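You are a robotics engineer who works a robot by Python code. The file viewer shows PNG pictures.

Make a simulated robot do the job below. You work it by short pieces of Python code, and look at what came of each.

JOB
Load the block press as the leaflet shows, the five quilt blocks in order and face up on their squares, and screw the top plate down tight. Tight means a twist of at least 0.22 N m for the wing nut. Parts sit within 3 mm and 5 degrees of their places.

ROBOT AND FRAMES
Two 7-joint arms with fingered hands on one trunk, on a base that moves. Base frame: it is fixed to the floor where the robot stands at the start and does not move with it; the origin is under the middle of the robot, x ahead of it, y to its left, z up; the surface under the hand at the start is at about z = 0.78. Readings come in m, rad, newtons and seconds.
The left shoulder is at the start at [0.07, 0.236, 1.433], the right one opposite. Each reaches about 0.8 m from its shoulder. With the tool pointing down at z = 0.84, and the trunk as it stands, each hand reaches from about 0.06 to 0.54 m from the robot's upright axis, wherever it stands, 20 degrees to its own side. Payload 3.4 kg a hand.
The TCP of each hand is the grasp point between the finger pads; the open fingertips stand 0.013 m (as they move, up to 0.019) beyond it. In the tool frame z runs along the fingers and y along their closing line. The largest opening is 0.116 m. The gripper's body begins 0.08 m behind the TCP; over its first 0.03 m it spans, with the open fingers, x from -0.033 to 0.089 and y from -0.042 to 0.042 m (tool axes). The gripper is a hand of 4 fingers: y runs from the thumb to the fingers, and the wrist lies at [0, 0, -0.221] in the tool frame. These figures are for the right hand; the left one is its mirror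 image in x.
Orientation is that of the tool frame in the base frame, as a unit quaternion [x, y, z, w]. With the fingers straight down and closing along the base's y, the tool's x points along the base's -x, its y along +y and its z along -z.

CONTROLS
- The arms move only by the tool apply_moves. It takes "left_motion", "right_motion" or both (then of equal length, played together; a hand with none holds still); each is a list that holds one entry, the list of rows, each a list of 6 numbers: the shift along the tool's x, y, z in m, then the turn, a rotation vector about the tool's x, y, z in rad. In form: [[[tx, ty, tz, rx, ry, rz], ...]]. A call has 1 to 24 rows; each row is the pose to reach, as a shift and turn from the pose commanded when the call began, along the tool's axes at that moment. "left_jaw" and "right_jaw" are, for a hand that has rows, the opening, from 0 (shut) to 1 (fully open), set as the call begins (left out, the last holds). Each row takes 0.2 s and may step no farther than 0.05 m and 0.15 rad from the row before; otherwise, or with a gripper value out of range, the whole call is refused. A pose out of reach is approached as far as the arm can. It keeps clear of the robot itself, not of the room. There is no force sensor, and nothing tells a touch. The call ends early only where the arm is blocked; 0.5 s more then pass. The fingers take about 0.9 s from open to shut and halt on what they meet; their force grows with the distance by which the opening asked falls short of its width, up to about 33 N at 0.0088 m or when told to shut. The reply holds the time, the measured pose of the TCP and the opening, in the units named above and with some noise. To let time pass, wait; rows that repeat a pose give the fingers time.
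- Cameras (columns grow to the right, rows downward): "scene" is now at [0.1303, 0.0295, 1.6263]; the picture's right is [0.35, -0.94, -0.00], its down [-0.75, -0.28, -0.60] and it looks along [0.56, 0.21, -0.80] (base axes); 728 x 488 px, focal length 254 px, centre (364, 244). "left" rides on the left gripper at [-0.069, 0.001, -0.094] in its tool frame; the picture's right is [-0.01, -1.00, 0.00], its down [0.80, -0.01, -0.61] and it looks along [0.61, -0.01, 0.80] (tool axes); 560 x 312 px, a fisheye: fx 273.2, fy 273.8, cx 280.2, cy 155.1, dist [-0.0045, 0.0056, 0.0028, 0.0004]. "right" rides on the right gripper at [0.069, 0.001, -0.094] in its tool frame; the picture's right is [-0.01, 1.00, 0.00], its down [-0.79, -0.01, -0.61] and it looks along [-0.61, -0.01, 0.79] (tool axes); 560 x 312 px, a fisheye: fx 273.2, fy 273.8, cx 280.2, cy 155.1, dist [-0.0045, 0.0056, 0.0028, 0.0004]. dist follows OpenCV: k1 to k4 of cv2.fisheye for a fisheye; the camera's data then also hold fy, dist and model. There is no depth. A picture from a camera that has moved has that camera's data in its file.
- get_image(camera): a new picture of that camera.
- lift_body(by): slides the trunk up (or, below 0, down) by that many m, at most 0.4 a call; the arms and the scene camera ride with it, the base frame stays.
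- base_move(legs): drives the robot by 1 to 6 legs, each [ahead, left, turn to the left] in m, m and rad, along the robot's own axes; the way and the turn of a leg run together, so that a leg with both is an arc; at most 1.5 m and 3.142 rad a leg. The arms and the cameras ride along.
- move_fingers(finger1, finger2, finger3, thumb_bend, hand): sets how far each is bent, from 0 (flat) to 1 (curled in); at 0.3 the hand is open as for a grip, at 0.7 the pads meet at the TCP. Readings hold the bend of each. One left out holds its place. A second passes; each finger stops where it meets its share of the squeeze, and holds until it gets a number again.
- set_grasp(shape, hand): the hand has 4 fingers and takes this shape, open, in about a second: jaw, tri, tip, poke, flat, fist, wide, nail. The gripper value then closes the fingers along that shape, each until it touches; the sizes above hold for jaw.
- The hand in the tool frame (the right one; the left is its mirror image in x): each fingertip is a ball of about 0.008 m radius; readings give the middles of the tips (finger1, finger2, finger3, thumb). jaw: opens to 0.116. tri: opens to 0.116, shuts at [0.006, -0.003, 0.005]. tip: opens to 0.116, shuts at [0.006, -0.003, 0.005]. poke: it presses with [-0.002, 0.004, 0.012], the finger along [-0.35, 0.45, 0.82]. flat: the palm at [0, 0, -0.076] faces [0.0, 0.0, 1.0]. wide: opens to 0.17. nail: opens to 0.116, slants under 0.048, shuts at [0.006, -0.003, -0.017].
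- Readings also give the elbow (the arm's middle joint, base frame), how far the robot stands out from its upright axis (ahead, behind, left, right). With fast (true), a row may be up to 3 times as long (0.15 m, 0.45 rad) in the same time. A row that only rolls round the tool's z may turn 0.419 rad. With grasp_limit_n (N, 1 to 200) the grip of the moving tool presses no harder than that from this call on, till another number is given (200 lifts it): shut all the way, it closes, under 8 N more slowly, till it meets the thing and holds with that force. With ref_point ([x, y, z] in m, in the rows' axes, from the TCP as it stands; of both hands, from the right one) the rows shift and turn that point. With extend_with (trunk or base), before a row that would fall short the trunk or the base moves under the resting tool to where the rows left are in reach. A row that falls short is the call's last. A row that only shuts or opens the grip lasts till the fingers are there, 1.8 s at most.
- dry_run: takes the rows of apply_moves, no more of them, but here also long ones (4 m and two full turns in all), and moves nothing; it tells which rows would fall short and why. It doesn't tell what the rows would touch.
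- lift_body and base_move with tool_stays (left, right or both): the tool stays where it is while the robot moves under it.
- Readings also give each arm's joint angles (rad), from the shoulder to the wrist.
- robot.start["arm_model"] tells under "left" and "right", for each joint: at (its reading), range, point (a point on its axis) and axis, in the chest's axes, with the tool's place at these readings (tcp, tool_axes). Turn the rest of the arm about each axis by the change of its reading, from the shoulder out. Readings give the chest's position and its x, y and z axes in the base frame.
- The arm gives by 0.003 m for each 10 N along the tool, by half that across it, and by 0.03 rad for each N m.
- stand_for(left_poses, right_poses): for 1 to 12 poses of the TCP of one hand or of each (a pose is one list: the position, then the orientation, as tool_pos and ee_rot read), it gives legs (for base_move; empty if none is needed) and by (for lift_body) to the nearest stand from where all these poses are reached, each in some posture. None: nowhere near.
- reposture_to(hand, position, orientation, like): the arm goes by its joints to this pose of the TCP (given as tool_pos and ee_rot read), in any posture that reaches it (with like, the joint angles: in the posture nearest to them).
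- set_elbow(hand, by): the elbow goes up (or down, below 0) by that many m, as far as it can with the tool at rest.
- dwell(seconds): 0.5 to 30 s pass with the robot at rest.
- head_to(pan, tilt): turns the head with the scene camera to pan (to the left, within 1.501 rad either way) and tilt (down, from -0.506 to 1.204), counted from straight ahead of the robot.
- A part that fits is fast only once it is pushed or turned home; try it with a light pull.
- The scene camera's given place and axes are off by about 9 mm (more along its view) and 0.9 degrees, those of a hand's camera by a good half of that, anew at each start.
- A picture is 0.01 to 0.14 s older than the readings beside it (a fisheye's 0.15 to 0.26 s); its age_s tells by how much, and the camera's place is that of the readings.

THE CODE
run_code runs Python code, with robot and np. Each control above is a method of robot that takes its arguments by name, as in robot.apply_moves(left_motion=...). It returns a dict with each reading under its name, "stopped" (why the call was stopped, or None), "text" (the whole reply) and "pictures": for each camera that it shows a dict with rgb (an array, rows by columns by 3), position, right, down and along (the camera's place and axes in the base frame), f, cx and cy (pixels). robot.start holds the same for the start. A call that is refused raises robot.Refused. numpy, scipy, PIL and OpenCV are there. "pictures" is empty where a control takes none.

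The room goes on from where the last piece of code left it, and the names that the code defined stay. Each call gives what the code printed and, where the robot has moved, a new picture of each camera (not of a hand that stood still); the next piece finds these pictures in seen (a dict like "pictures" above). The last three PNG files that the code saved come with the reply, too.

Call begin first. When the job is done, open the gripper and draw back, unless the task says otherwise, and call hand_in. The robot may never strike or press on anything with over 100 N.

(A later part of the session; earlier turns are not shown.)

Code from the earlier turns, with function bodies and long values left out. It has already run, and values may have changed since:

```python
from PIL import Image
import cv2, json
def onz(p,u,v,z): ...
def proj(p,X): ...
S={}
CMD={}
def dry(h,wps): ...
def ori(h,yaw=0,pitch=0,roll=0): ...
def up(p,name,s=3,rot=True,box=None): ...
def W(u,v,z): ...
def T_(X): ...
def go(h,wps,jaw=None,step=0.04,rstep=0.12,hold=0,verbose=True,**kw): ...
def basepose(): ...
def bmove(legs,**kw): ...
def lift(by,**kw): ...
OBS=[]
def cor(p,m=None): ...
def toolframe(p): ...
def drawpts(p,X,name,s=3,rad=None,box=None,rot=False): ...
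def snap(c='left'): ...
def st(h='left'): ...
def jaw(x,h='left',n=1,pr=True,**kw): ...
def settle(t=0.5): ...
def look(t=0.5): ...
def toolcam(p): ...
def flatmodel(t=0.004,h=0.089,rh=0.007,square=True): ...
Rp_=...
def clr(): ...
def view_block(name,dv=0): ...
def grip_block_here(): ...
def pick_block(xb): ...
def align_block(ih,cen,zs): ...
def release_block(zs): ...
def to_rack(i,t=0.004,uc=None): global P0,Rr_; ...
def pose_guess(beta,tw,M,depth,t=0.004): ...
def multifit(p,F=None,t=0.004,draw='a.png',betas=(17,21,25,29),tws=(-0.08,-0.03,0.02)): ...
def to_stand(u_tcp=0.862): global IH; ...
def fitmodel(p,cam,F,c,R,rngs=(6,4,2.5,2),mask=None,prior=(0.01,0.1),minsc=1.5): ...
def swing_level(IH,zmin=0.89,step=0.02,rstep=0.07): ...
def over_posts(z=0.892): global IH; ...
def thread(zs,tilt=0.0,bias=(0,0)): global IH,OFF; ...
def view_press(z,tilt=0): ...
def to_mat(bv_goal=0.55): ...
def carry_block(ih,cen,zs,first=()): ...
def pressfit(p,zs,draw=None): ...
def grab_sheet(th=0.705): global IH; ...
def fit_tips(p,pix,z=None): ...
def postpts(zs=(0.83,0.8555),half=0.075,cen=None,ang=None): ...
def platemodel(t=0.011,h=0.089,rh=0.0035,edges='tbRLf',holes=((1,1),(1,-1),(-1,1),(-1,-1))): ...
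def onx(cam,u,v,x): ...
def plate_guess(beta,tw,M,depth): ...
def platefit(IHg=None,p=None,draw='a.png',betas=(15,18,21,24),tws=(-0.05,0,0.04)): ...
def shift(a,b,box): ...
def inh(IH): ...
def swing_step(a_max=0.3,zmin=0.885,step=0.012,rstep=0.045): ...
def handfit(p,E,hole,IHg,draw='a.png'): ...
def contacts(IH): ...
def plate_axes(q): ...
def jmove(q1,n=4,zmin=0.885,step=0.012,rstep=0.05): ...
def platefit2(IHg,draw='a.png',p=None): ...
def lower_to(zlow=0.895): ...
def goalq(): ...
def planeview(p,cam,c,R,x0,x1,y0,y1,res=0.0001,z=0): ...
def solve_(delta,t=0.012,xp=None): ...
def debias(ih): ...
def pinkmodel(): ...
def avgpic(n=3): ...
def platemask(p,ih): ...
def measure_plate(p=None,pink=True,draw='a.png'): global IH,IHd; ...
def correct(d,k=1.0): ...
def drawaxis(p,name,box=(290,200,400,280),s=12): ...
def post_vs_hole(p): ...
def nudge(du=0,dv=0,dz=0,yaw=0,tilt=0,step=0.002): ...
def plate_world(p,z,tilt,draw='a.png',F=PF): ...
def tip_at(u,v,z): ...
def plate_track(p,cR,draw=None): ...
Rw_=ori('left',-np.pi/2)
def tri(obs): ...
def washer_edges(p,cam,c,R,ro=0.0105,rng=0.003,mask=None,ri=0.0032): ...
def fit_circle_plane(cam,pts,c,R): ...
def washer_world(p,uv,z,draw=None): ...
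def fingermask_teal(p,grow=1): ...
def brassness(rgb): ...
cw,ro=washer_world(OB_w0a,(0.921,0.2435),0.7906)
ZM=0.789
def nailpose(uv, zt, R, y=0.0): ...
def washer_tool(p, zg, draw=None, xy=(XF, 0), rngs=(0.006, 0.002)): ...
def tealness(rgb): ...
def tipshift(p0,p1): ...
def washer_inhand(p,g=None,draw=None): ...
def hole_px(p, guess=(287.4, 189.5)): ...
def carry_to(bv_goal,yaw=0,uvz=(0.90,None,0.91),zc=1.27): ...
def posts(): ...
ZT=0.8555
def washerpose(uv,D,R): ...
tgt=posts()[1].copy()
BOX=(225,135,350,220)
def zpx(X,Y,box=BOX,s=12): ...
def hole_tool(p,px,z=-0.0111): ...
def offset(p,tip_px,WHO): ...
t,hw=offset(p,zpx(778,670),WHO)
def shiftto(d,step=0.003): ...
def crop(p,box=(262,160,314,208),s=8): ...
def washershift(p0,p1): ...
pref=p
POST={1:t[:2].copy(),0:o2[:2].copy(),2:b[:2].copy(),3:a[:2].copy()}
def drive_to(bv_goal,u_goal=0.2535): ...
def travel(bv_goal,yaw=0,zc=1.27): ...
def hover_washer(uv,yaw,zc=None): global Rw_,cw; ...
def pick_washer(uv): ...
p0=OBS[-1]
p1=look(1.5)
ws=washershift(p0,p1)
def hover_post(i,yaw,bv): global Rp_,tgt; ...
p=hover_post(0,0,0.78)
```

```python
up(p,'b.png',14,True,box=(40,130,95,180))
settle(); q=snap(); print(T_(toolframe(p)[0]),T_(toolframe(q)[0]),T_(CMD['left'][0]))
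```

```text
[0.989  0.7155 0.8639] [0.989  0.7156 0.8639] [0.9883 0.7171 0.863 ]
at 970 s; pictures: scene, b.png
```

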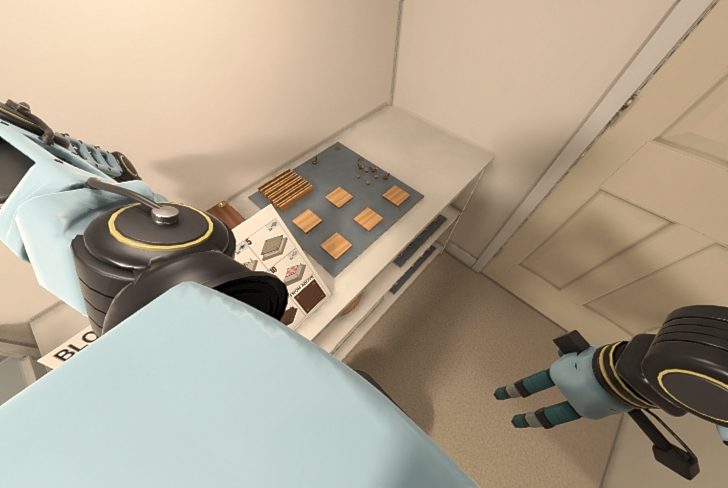

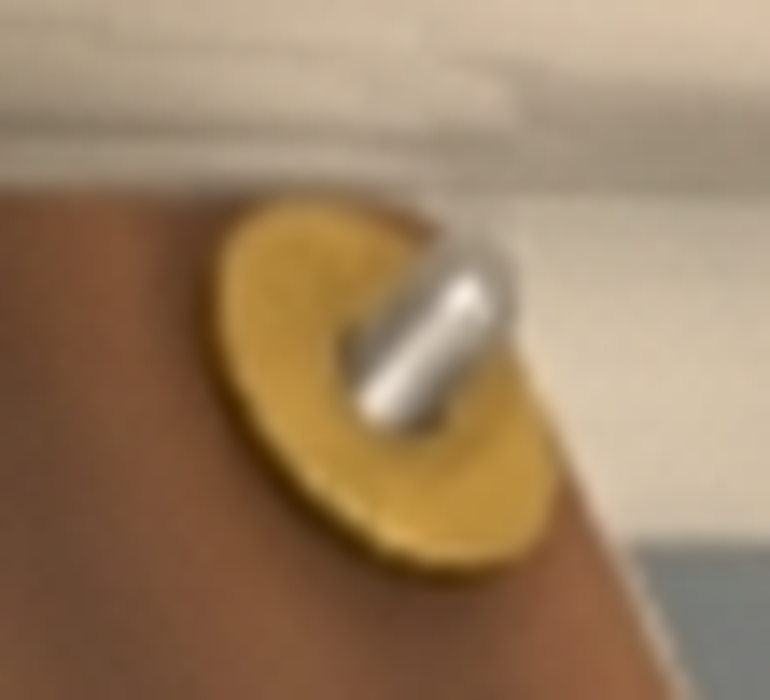

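```python
def tipsolve(p,px,px2):
    zs=np.arange(0.850,0.861,0.0001); d=[np.linalg.norm(onz(cor(p),*px,z)-onz(cor(p),*px2,z)) for z in zs]
    z=zs[np.argmin(np.abs(np.array(d)-0.150))]; print('tip z by spacing',round(z,4)); return z
def hole_who(p,px,x=0.0188):
    cam=toolcam(p); h=onx(cam,*px,x); print('hole top in tool',h); return h+[0,0,0.0016]
def approach(p,tip_px,z,WHO,D=0.0035):
    global t
    P,Rt=toolframe(p); t=T_(onz(cor(p),*tip_px,z)); h=T_(P+Rt@WHO); print('post',t,'washer-post mm',np.round((h-t)*1e3,2))
    shiftto([t[0]-h[0],t[1]-h[1],D-(h[2]-t[2])])
    q=look(); P,Rt=toolframe(q); print(np.round((T_(P+Rt@WHO)-t)*1e3,2))
    drawpts(q,np.array([P+Rt@WHO-[0,0,dz] for dz in (0,D,D+0.0125)]),'a.png',s=12,rad=2,box=BOX,rot=True); return q
z=tipsolve(p,zpx(719,668),zpx(490,262,(40,130,95,180),14))
WHO=hole_who(p,zpx(759,390))
p=approach(p,zpx(719,668),(z+0.8555)/2,WHO)
```

```text
tip z by spacing 0.8557
hole top in tool [ 0.0188 -0.0001 -0.0098]
post [1.0087 0.7177 0.8556] washer-post mm [-0.9  -2.22 16.46]
[-1.01 -0.43  4.11]
at 972 s; pictures: scene, left, a.png
```

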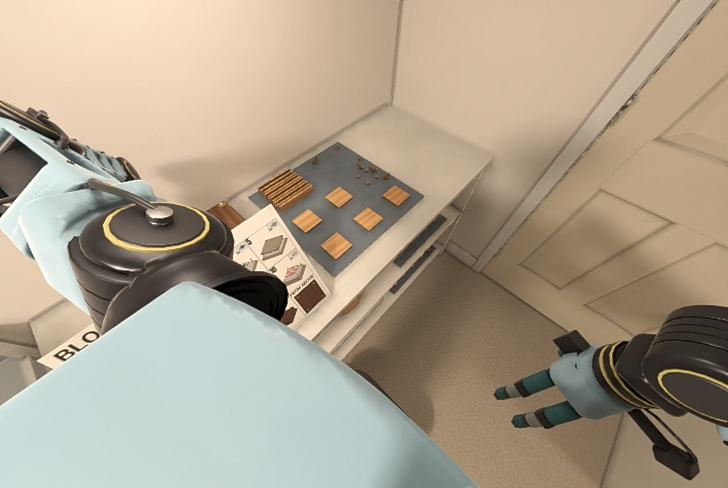

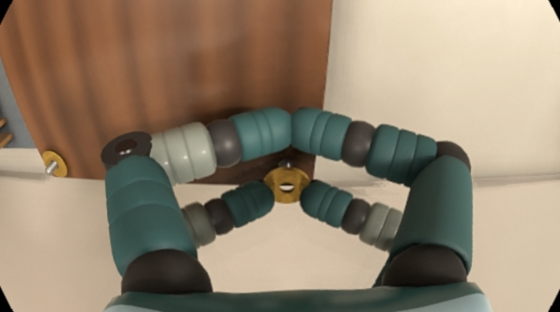

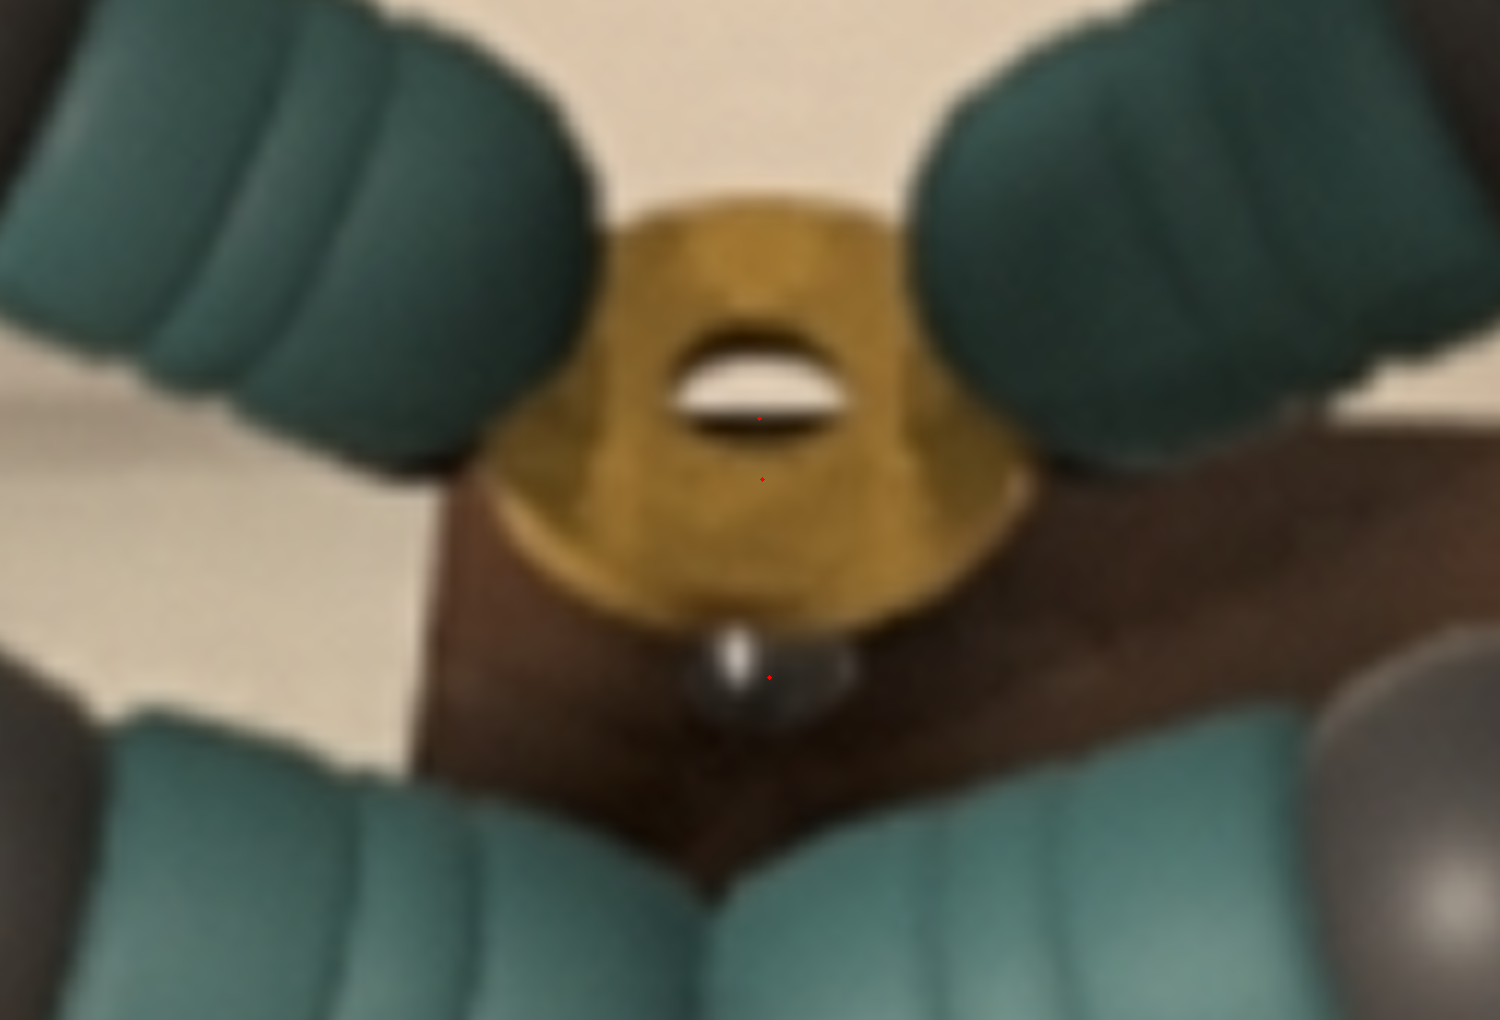

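```python
def sink(n,dz,d=(0,0),lim=1.0):
    ims=[]
    for k in range(n):
        shiftto([d[0]/n,d[1]/n,-dz]); p=look(); P,Rt=toolframe(p); ims.append(crop(p)); ws=washershift(pref,p)
        print(np.round((T_(P+Rt@WHO)-t)*1e3,2),ws)
        if abs(ws[1])>lim: print('washer moved'); break
    return ims
pref=p; ims=sink(4,0.0013,(0.0003,0)); Image.fromarray(np.hstack(ims)).save('a.png')
```

```text
[-0.26 -0.24  1.72] [-1.95 -0.51]
[-0.11  0.62 -0.2 ] [ 0.04 -0.46]
[-0.42  1.05 -0.93] [ 0.26 -0.51]
[-0.12 -0.96 -1.65] [-0.81 -0.99]
at 976 s; pictures: scene, left, a.png
```

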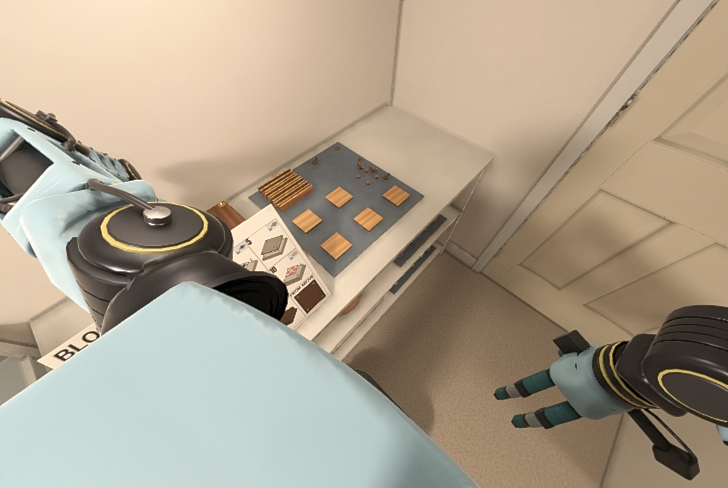

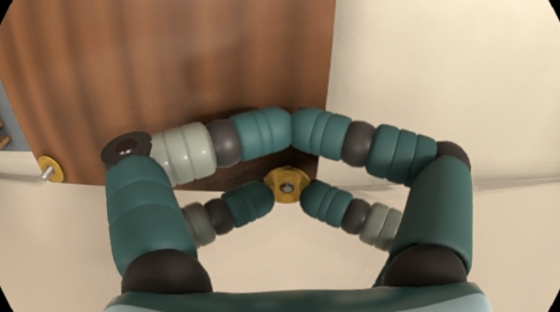

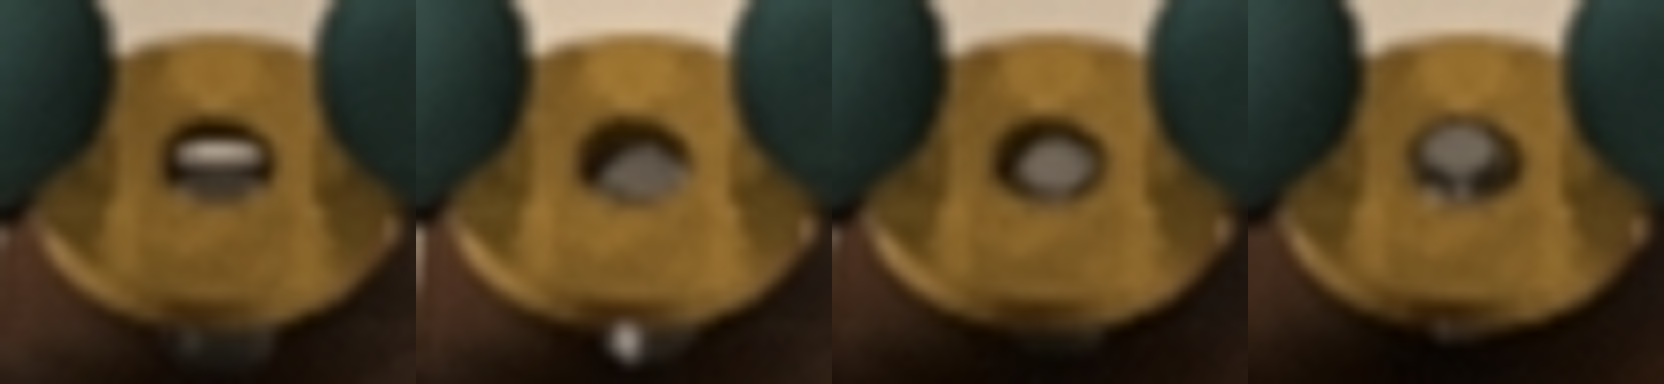

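```python
def finish_washer():
    ims=sink(3,0.0024,lim=2.5)
    jaw(0.22,n=5)
    go('left',[(CMD['left'][0]+W(0,0,0.035),None,0.008)],hold=1)
    p=look(); ims.append(crop(p,(262,120,314,168))); Image.fromarray(np.hstack(ims)).save('a.png')
POST[0]=(POST[0]+t[:2])/2
finish_washer()
```

```text
[-1.61  0.74 -4.88] [-0.25 -0.58]
[-0.44 -0.94 -6.56] [-1.04 -0.47]
[ 0.23  0.75 -9.51] [ 0.05 -0.65]
jaw 0.22 bend [0.66, 0.66, 0.66, 0.48] gap 0.0256 [[-0.0191, 0.0208, -0.0171], [0.0194, 0.0192, -0.017], [0.0188, -0.0204, -0.0162], [-0.0192, -0.0206, -0.0172]] t 981.0
left at uvz [0.9893 0.7183 0.8729] err mm [-0.2 -1.   0.3] rot err [ 0.006  0.    -0.001] gap 0.0256 t 982.5
at 983 s; pictures: scene, left, a.png
```

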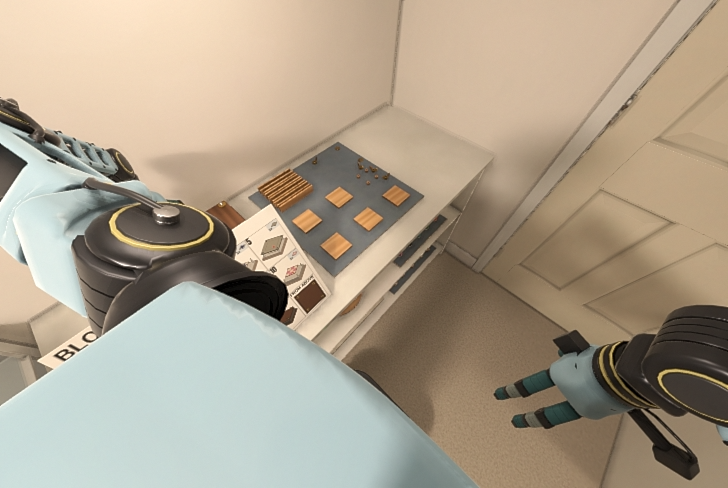

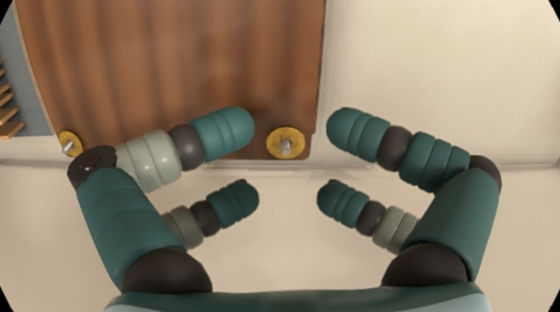

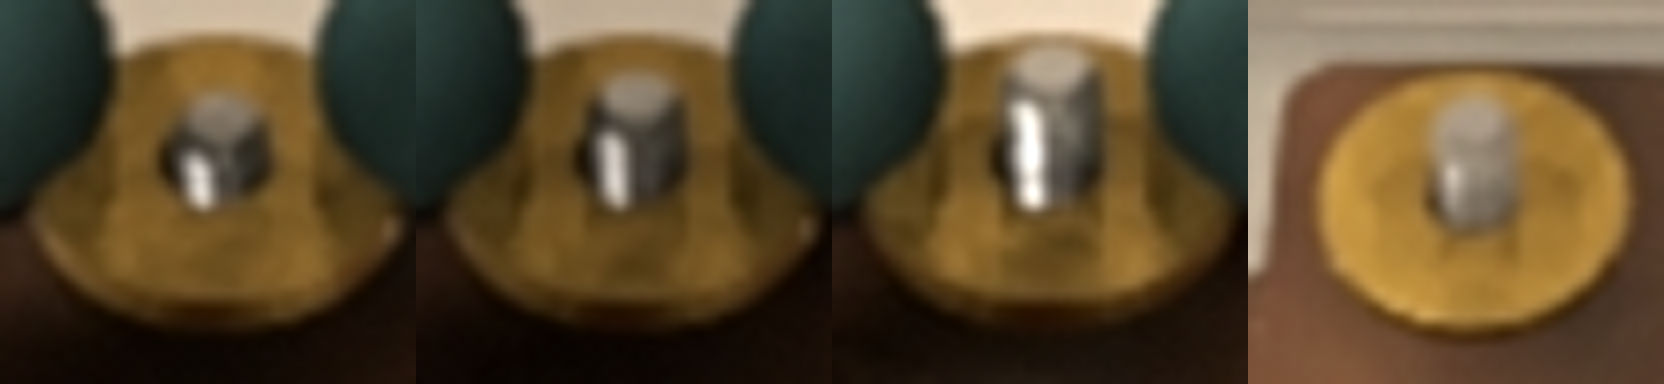

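```python
travel(0.25)
hover_washer((0.998,0.074),0,zc=1.215)
assert np.linalg.norm(cw[:2]-[0.998,0.074])<0.004
pick_washer(cw)
```

```text
q [0.635, 2.169, -1.749, 1.681, 2.231, -0.637, -0.867] elbow [0.7346 0.7842 1.3669] chest z 1.2657
base u,v,h [ 0.2415  0.2474 -1.583 ] t 989.0
NOTE stopped in leg 1: the robot was blocked (the scanner: something stands in the base's way); the commanded pose is now the measured one ["stopped in leg 1: the robot was blocked (the scanner: something stands in the base's way); the commanded pose is now the measured one"]
base u,v,h [ 0.2469  0.2474 -1.584 ] t 991.4
tool [0.89   0.1501 0.9115] leaflet 0.401
chest [0.2492 0.2481 1.2179]
every row is in reach
left fingertips at the last pose, as now bent (base frame): [[0.962, -0.03, 0.794], [0.999, -0.033, 0.794], [1.003, 0.005, 0.794], [0.965, 0.008, 0.793]]
left at uvz [0.9794 0.0738 0.8236] err mm [ 0.4 -0.2 -0.6] rot err [0.002 0.    0.003] gap 0.0218 t 996.0
q [0.679, 1.719, -1.689, 0.995, 2.375, -0.874, -1.026] elbow [0.7584 0.1844 1.2286] chest z 1.2178
washer [0.9969 0.0742 0.7906] OD 22.12 hole [0.9969 0.0743 0.7906] ID 6.25 48 48 0.18 0.15
  in tool mm [18.2 -0.4 -4.7] OD 22.16 hole [18.2 -0.4] ID 6.25 48 48 0.15 0.12
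  in tool mm [18.8 -0.4 -8.7] OD 22.12 hole [18.9 -0.3] ID 6.25 48 48 0.14 0.13
tips over mat 0.0013 0.0222
  in tool mm [ 19.7   0.  -11.1] OD 22.07 hole [19.8  0. ] ID 6.26 48 48 0.09 0.14
tips over mat 0.0015 0.0216
  in tool mm [ 19.5  -0.1 -11.1] OD 22.15 hole [19.4 -0. ] ID 6.26 46 48 0.12 0.18
tips over mat 0.0015 0.0216
  in tool mm [ 19.5  -0.1 -11.1] OD 22.24 hole [19.6 -0.1] ID 6.29 47 48 0.12 0.14
jaw 0.0 bend [0.74, 0.72, 0.72, 0.52] gap 0.0058 [[-0.0192, 0.0097, -0.0184], [0.0187, 0.0144, -0.0185], [0.0183, -0.0137, -0.0178], [-0.019, -0.0084, -0.0185]] t 1004.6
[0.76, 0.72, 0.72, 0.55] [[-0.0187, 0.007, -0.0183], [0.0183, 0.013, -0.0183], [0.0189, -0.0131, -0.0176], [-0.0197, -0.0059, -0.0179]]
at 1007 s; pictures: scene, right, left, a.png
```

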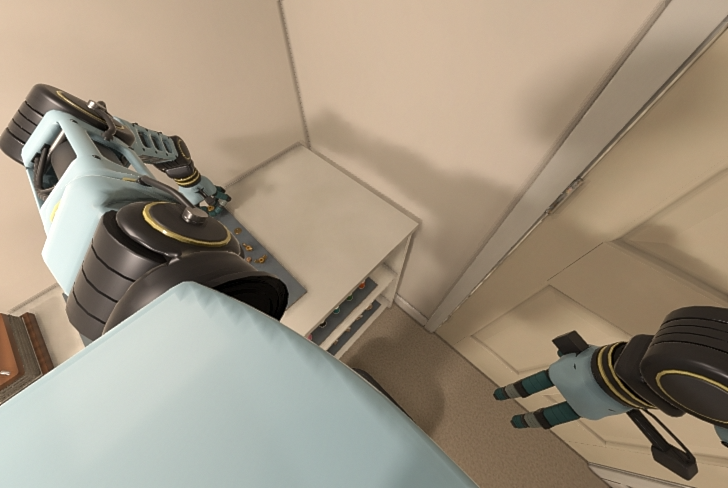

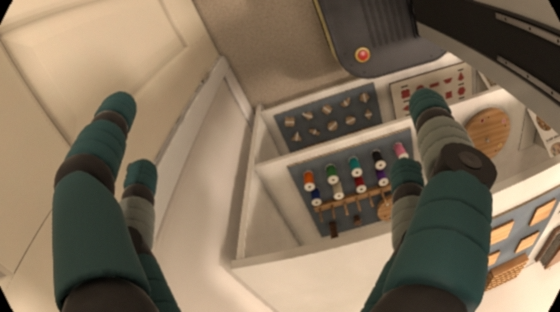

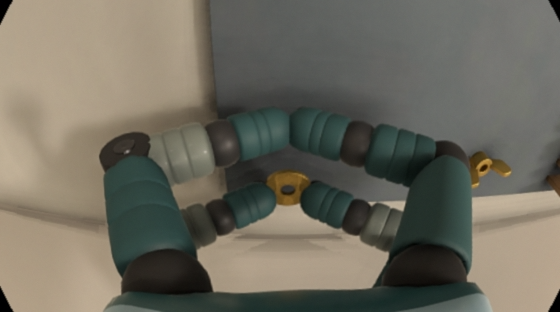

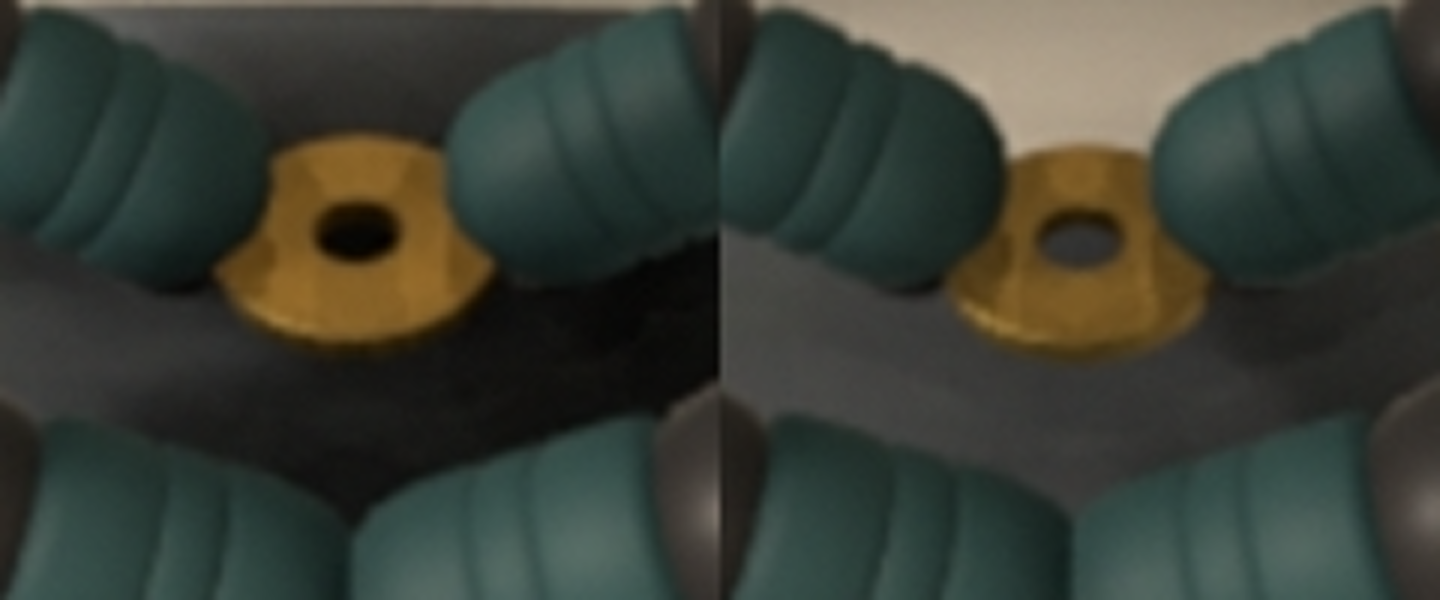

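```python
def drive_to(bv_goal,u_goal=0.247):
    bu,bv,bh=basepose()
    bmove([[bv-bv_goal,u_goal-bu,-1.582-bh]]); bu,bv,bh=basepose()
    if abs(bv-bv_goal)>0.02: bmove([[bv-bv_goal,min(0,u_goal-bu),-1.582-bh]])
def hover_post(i,yaw,bv,zc=1.27):
    global Rp_,tgt
    Rp_=ori('left',yaw); tgt=POST[i].copy()
    travel(bv,yaw,zc)
    t=dry('left',[(washerpose(tgt,0.045,Rp_),Rp_),(washerpose(tgt,-0.011,Rp_),Rp_)])['text']; assert t.startswith('every row'),t
    go('left',[(washerpose(tgt,0.045,Rp_),Rp_,0.02),(washerpose(tgt,0.017,Rp_),Rp_,0.006)],hold=1); st(); print(clr())
    p=look(); drawpts(p,np.array([W(*tgt,z) for z in (0.8555,0.843)]),'a.png',s=12,rad=2,box=BOX,rot=True)
    j=min([k for k in POST if k!=i],key=lambda k:abs(Rp_.inv().apply(W(*(POST[k]-tgt),0))[0]))
    px=proj(cor(p),[W(*POST[j],ZT)])[0]; global BOX2; BOX2=(int(px[0])-25,int(px[1])-25,int(px[0])+25,int(px[1])+25); print('other',j,BOX2)
    drawpts(p,np.array([W(*POST[j],ZT)]),'b.png',s=14,rad=2,box=BOX2,rot=True)
    return p
p=hover_post(2,np.pi/2,0.66,1.33)
```

```text
chest [0.2476 0.249  1.3299]
q [0.476, 1.932, -1.78, 1.504, 2.501, -0.48, 0.515] elbow [0.7479 0.2115 1.3902] chest z 1.3299
base u,v,h [ 0.2531  0.6627 -1.584 ] t 1017.8
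tool [0.9037 0.5603 0.9083] leaflet 0.218
every row is in reach
left fingertips at the last pose, as now bent (base frame): [[0.908, 0.452, 0.855], [0.917, 0.49, 0.855], [0.891, 0.492, 0.855], [0.895, 0.453, 0.855]]
left at uvz [0.8575 0.5485 0.8651] err mm [ 0.3 -1.4  0.8] rot err [ 0.003  0.    -0.002] gap 0.0022 t 1019.9
q [0.34, 1.841, -1.71, 1.604, 2.382, -0.302, 0.705] elbow [0.7579 0.6086 1.372 ] chest z 1.3306
0.159
other 1 (37, 134, 87, 184)
at 1020 s; pictures: scene, right, left, a.png, b.png
```

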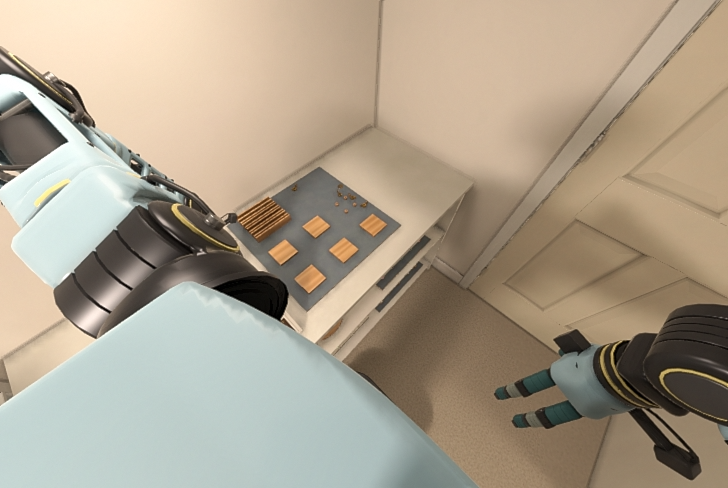

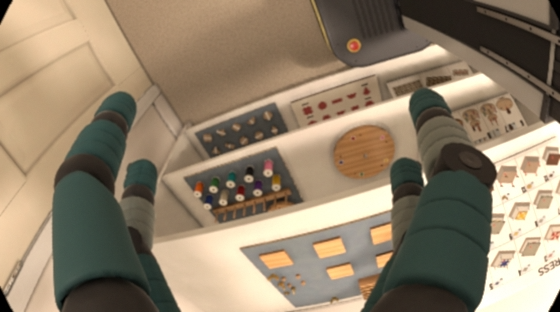

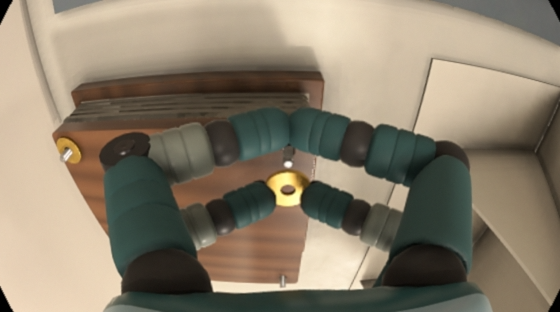

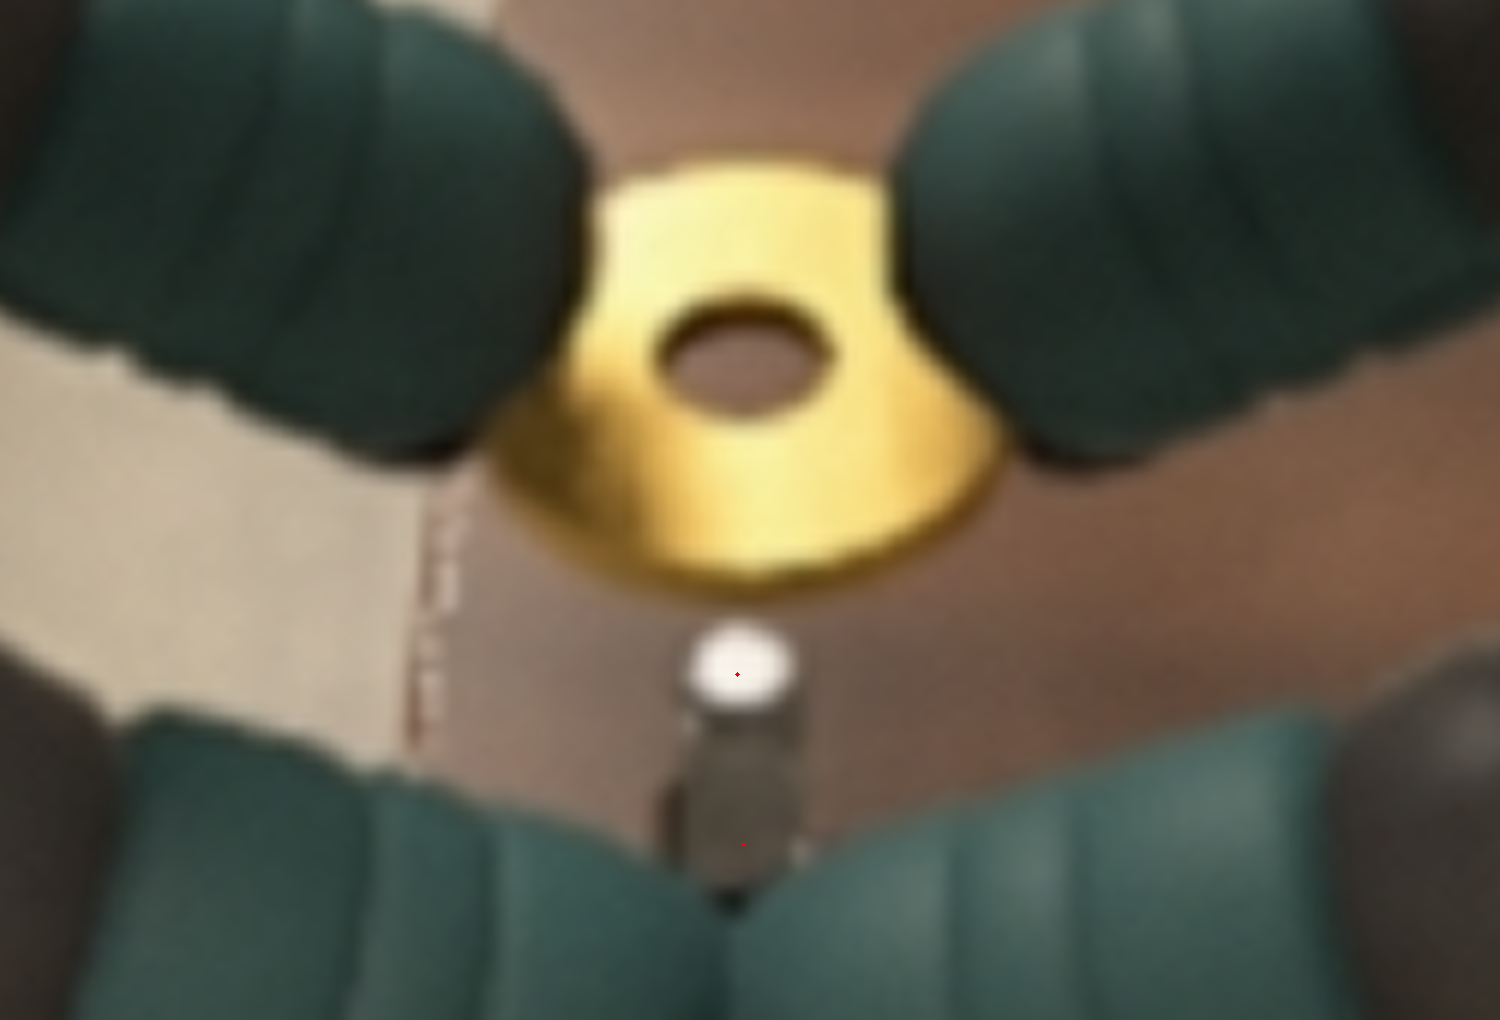

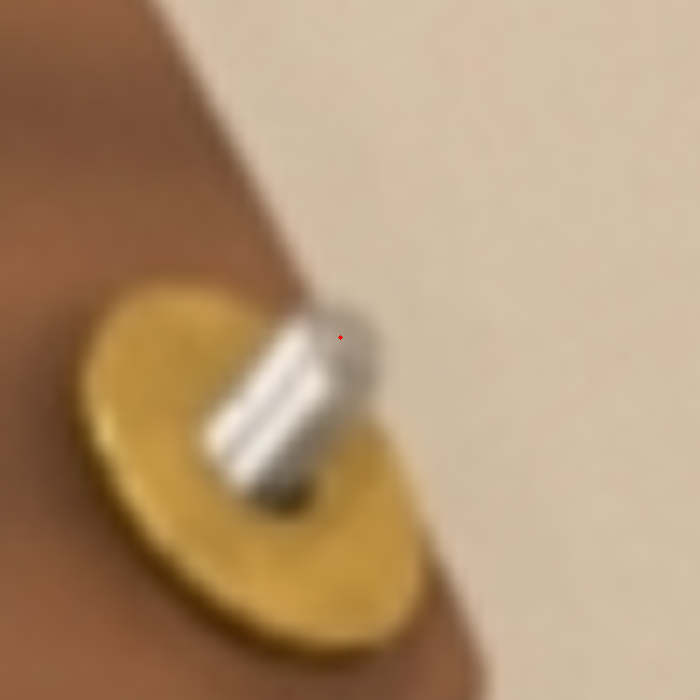

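```python
z=tipsolve(p,zpx(741,666),zpx(350,338,BOX2,14))
WHO=hole_who(p,zpx(745,356),x=0.0194)
p=approach(p,zpx(741,666),(z+0.8555)/2,WHO)
pref=p; ims=[crop(p)]+sink(3,0.0013); Image.fromarray(np.hstack(ims)).save('b.png')
```

```text
tip z by spacing 0.8555
hole top in tool [ 0.0194 -0.0006 -0.011 ]
post [0.8572 0.5692 0.8555] washer-post mm [ 0.67 -1.7  19.23]
[1.05 0.1  3.74]
[ 0.65 -0.17  2.4 ] [-0.18  0.2 ]
[0.7  0.11 0.78] [-0.01  0.35]
[-0.15  0.01  2.05] [0.24 1.24]
washer moved
at 1026 s; pictures: scene, left, a.png, b.png
```

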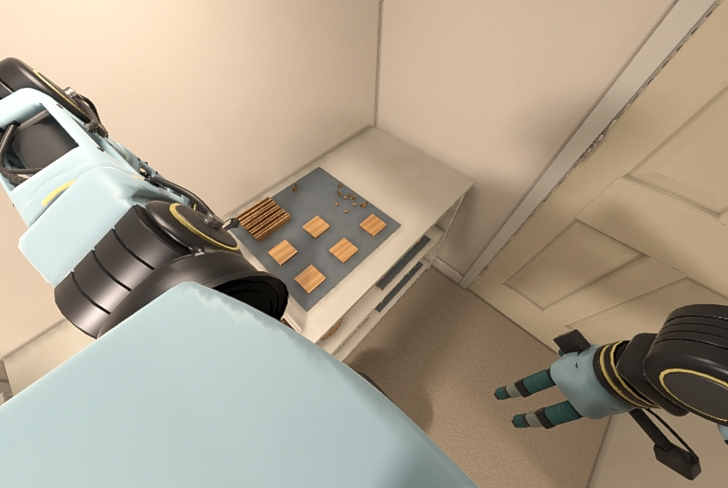

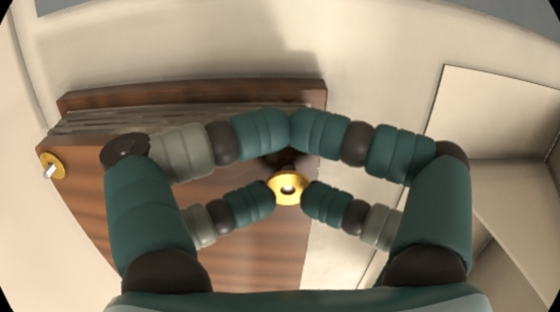

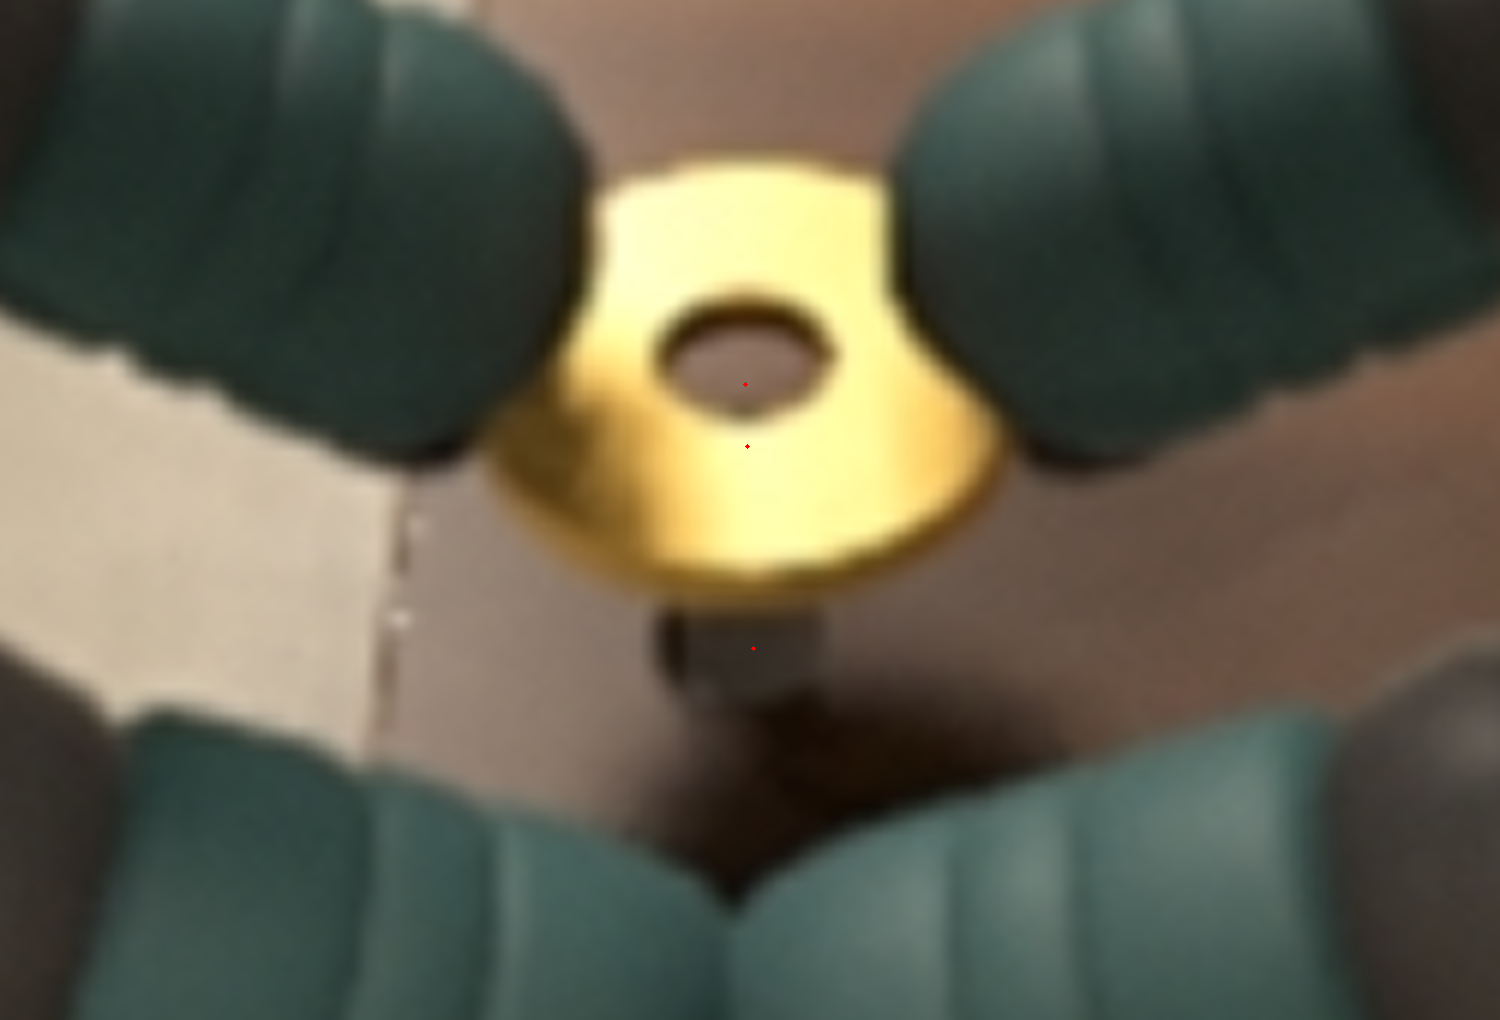

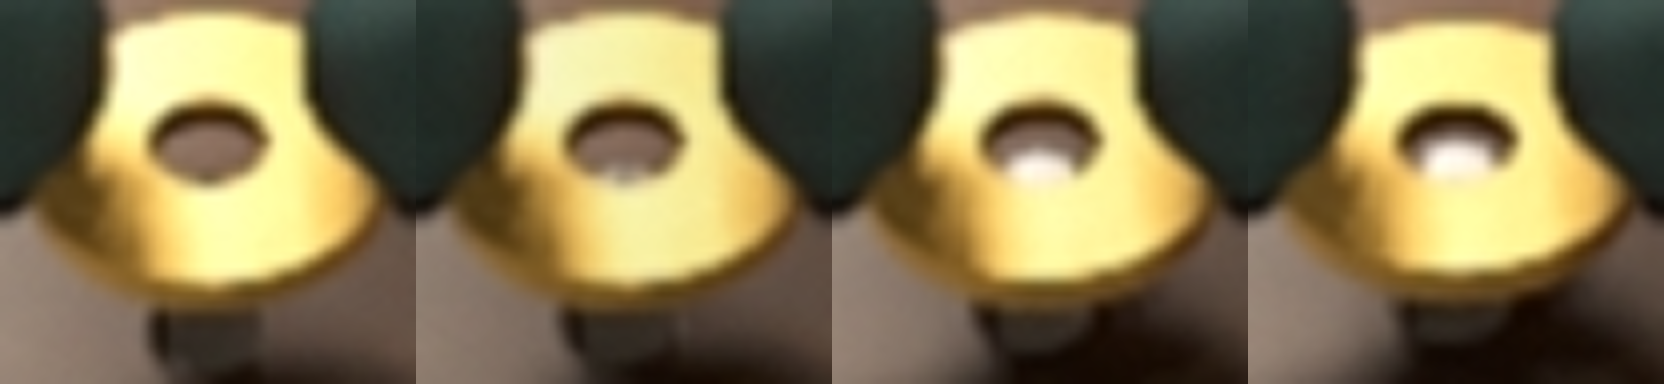

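```python
import inspect
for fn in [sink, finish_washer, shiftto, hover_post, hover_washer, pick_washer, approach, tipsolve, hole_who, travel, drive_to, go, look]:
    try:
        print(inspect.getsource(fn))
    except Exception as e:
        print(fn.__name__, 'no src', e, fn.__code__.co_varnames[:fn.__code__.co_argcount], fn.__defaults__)
p=look(0.5)
print(type(p))
st()
```

```text
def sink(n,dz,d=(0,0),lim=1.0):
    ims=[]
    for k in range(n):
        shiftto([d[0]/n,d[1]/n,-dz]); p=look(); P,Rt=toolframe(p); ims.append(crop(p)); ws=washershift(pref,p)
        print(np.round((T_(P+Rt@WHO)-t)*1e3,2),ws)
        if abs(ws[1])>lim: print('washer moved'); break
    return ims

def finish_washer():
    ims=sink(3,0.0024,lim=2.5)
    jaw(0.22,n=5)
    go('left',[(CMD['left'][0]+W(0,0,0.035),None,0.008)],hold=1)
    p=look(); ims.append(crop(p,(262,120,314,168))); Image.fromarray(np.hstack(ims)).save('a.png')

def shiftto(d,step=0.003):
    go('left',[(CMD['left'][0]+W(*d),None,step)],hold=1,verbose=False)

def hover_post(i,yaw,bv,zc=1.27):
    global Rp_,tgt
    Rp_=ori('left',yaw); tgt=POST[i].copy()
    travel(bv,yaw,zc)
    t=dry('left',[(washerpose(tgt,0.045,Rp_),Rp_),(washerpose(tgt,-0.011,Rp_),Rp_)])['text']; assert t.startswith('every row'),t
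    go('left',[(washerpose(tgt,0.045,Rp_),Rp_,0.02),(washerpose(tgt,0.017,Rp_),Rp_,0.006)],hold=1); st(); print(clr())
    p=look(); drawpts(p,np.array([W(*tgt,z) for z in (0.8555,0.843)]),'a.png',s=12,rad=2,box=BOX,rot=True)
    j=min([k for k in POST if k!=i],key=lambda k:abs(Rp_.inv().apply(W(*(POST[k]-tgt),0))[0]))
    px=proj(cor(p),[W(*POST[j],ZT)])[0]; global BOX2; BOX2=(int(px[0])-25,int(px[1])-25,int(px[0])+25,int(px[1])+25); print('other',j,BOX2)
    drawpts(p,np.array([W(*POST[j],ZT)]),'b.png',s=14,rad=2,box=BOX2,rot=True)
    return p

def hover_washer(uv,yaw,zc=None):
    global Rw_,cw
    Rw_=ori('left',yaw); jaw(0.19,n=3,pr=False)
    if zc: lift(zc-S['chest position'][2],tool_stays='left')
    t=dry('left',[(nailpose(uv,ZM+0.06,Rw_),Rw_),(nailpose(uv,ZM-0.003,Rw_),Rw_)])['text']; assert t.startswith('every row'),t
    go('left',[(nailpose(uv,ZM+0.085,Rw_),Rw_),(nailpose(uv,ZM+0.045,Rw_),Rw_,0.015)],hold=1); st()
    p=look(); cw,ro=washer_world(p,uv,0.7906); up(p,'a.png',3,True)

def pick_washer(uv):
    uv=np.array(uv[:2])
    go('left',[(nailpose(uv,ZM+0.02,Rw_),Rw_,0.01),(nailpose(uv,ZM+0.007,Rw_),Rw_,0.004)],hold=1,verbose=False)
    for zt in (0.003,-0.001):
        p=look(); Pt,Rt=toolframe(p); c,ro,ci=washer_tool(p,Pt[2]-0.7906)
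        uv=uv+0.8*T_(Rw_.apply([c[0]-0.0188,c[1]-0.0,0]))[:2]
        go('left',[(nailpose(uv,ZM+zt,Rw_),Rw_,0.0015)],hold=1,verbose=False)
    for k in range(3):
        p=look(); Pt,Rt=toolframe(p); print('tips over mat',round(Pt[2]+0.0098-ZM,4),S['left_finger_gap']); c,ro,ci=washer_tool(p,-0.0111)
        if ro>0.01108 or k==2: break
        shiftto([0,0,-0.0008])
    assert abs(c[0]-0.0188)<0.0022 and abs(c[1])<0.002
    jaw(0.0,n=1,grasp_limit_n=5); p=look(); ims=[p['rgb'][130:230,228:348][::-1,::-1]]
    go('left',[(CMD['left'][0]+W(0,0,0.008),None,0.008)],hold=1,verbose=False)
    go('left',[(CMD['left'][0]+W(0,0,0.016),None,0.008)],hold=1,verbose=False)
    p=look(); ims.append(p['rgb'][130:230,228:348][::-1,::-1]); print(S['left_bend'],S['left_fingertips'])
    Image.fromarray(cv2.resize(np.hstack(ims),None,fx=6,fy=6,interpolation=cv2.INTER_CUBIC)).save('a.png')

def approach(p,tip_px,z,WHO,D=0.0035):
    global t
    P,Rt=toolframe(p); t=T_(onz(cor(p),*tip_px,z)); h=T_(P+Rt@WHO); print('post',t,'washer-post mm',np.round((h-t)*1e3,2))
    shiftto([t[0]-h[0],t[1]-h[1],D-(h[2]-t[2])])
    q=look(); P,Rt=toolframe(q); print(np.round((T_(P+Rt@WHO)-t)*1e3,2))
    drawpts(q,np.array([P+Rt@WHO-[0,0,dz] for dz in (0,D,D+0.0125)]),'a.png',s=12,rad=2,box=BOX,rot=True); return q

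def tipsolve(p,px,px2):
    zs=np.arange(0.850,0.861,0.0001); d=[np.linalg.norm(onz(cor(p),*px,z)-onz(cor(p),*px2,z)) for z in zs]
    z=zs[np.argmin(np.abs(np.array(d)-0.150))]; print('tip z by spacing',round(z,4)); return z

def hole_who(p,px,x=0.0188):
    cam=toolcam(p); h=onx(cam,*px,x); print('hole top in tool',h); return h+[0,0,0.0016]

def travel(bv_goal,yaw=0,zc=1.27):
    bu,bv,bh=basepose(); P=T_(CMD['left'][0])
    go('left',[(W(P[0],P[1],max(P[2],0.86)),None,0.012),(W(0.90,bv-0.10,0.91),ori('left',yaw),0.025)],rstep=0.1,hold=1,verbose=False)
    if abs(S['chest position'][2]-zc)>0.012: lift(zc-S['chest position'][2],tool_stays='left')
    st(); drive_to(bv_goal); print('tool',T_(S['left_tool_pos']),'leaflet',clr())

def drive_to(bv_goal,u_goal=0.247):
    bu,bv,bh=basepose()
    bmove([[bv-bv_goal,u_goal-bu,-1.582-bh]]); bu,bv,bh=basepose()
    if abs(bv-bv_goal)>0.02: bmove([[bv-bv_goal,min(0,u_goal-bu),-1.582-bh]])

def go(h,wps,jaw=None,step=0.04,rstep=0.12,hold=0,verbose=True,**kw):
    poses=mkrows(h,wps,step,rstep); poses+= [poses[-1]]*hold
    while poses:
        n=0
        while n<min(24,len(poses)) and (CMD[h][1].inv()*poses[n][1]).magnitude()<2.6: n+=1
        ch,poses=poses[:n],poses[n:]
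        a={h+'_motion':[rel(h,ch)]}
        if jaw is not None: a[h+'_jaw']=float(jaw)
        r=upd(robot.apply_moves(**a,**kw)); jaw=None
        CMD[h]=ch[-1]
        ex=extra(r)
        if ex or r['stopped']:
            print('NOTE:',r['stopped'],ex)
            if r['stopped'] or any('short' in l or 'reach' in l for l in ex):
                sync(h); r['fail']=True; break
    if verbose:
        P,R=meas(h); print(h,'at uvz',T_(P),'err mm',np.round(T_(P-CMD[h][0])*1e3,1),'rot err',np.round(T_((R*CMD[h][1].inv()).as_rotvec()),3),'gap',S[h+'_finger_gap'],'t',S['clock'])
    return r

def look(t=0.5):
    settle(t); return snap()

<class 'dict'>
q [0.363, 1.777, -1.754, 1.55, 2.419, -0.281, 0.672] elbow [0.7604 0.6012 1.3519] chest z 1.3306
at 1027 s; pictures: scene
```

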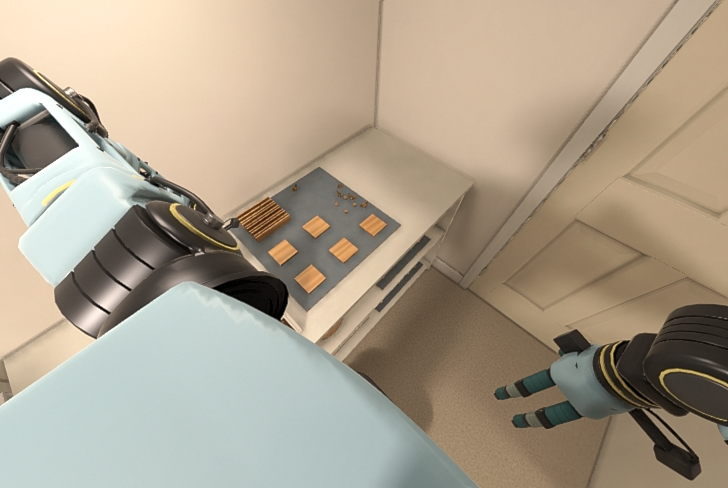

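```python
p=look(0.5)
P,Rt=toolframe(p)
print(np.round((T_(P+Rt@WHO)-t)*1e3,2), t, WHO)
drawpts(p,np.array([P+Rt@WHO]),'a.png',s=12,rad=1,box=BOX,rot=True)
up(p,'b.png',2,True)
```

```text
[-0.15  0.08  2.06] [0.8572 0.5692 0.8555] [ 0.0194 -0.0006 -0.0094]
at 1027 s; pictures: scene, a.png, b.png
```

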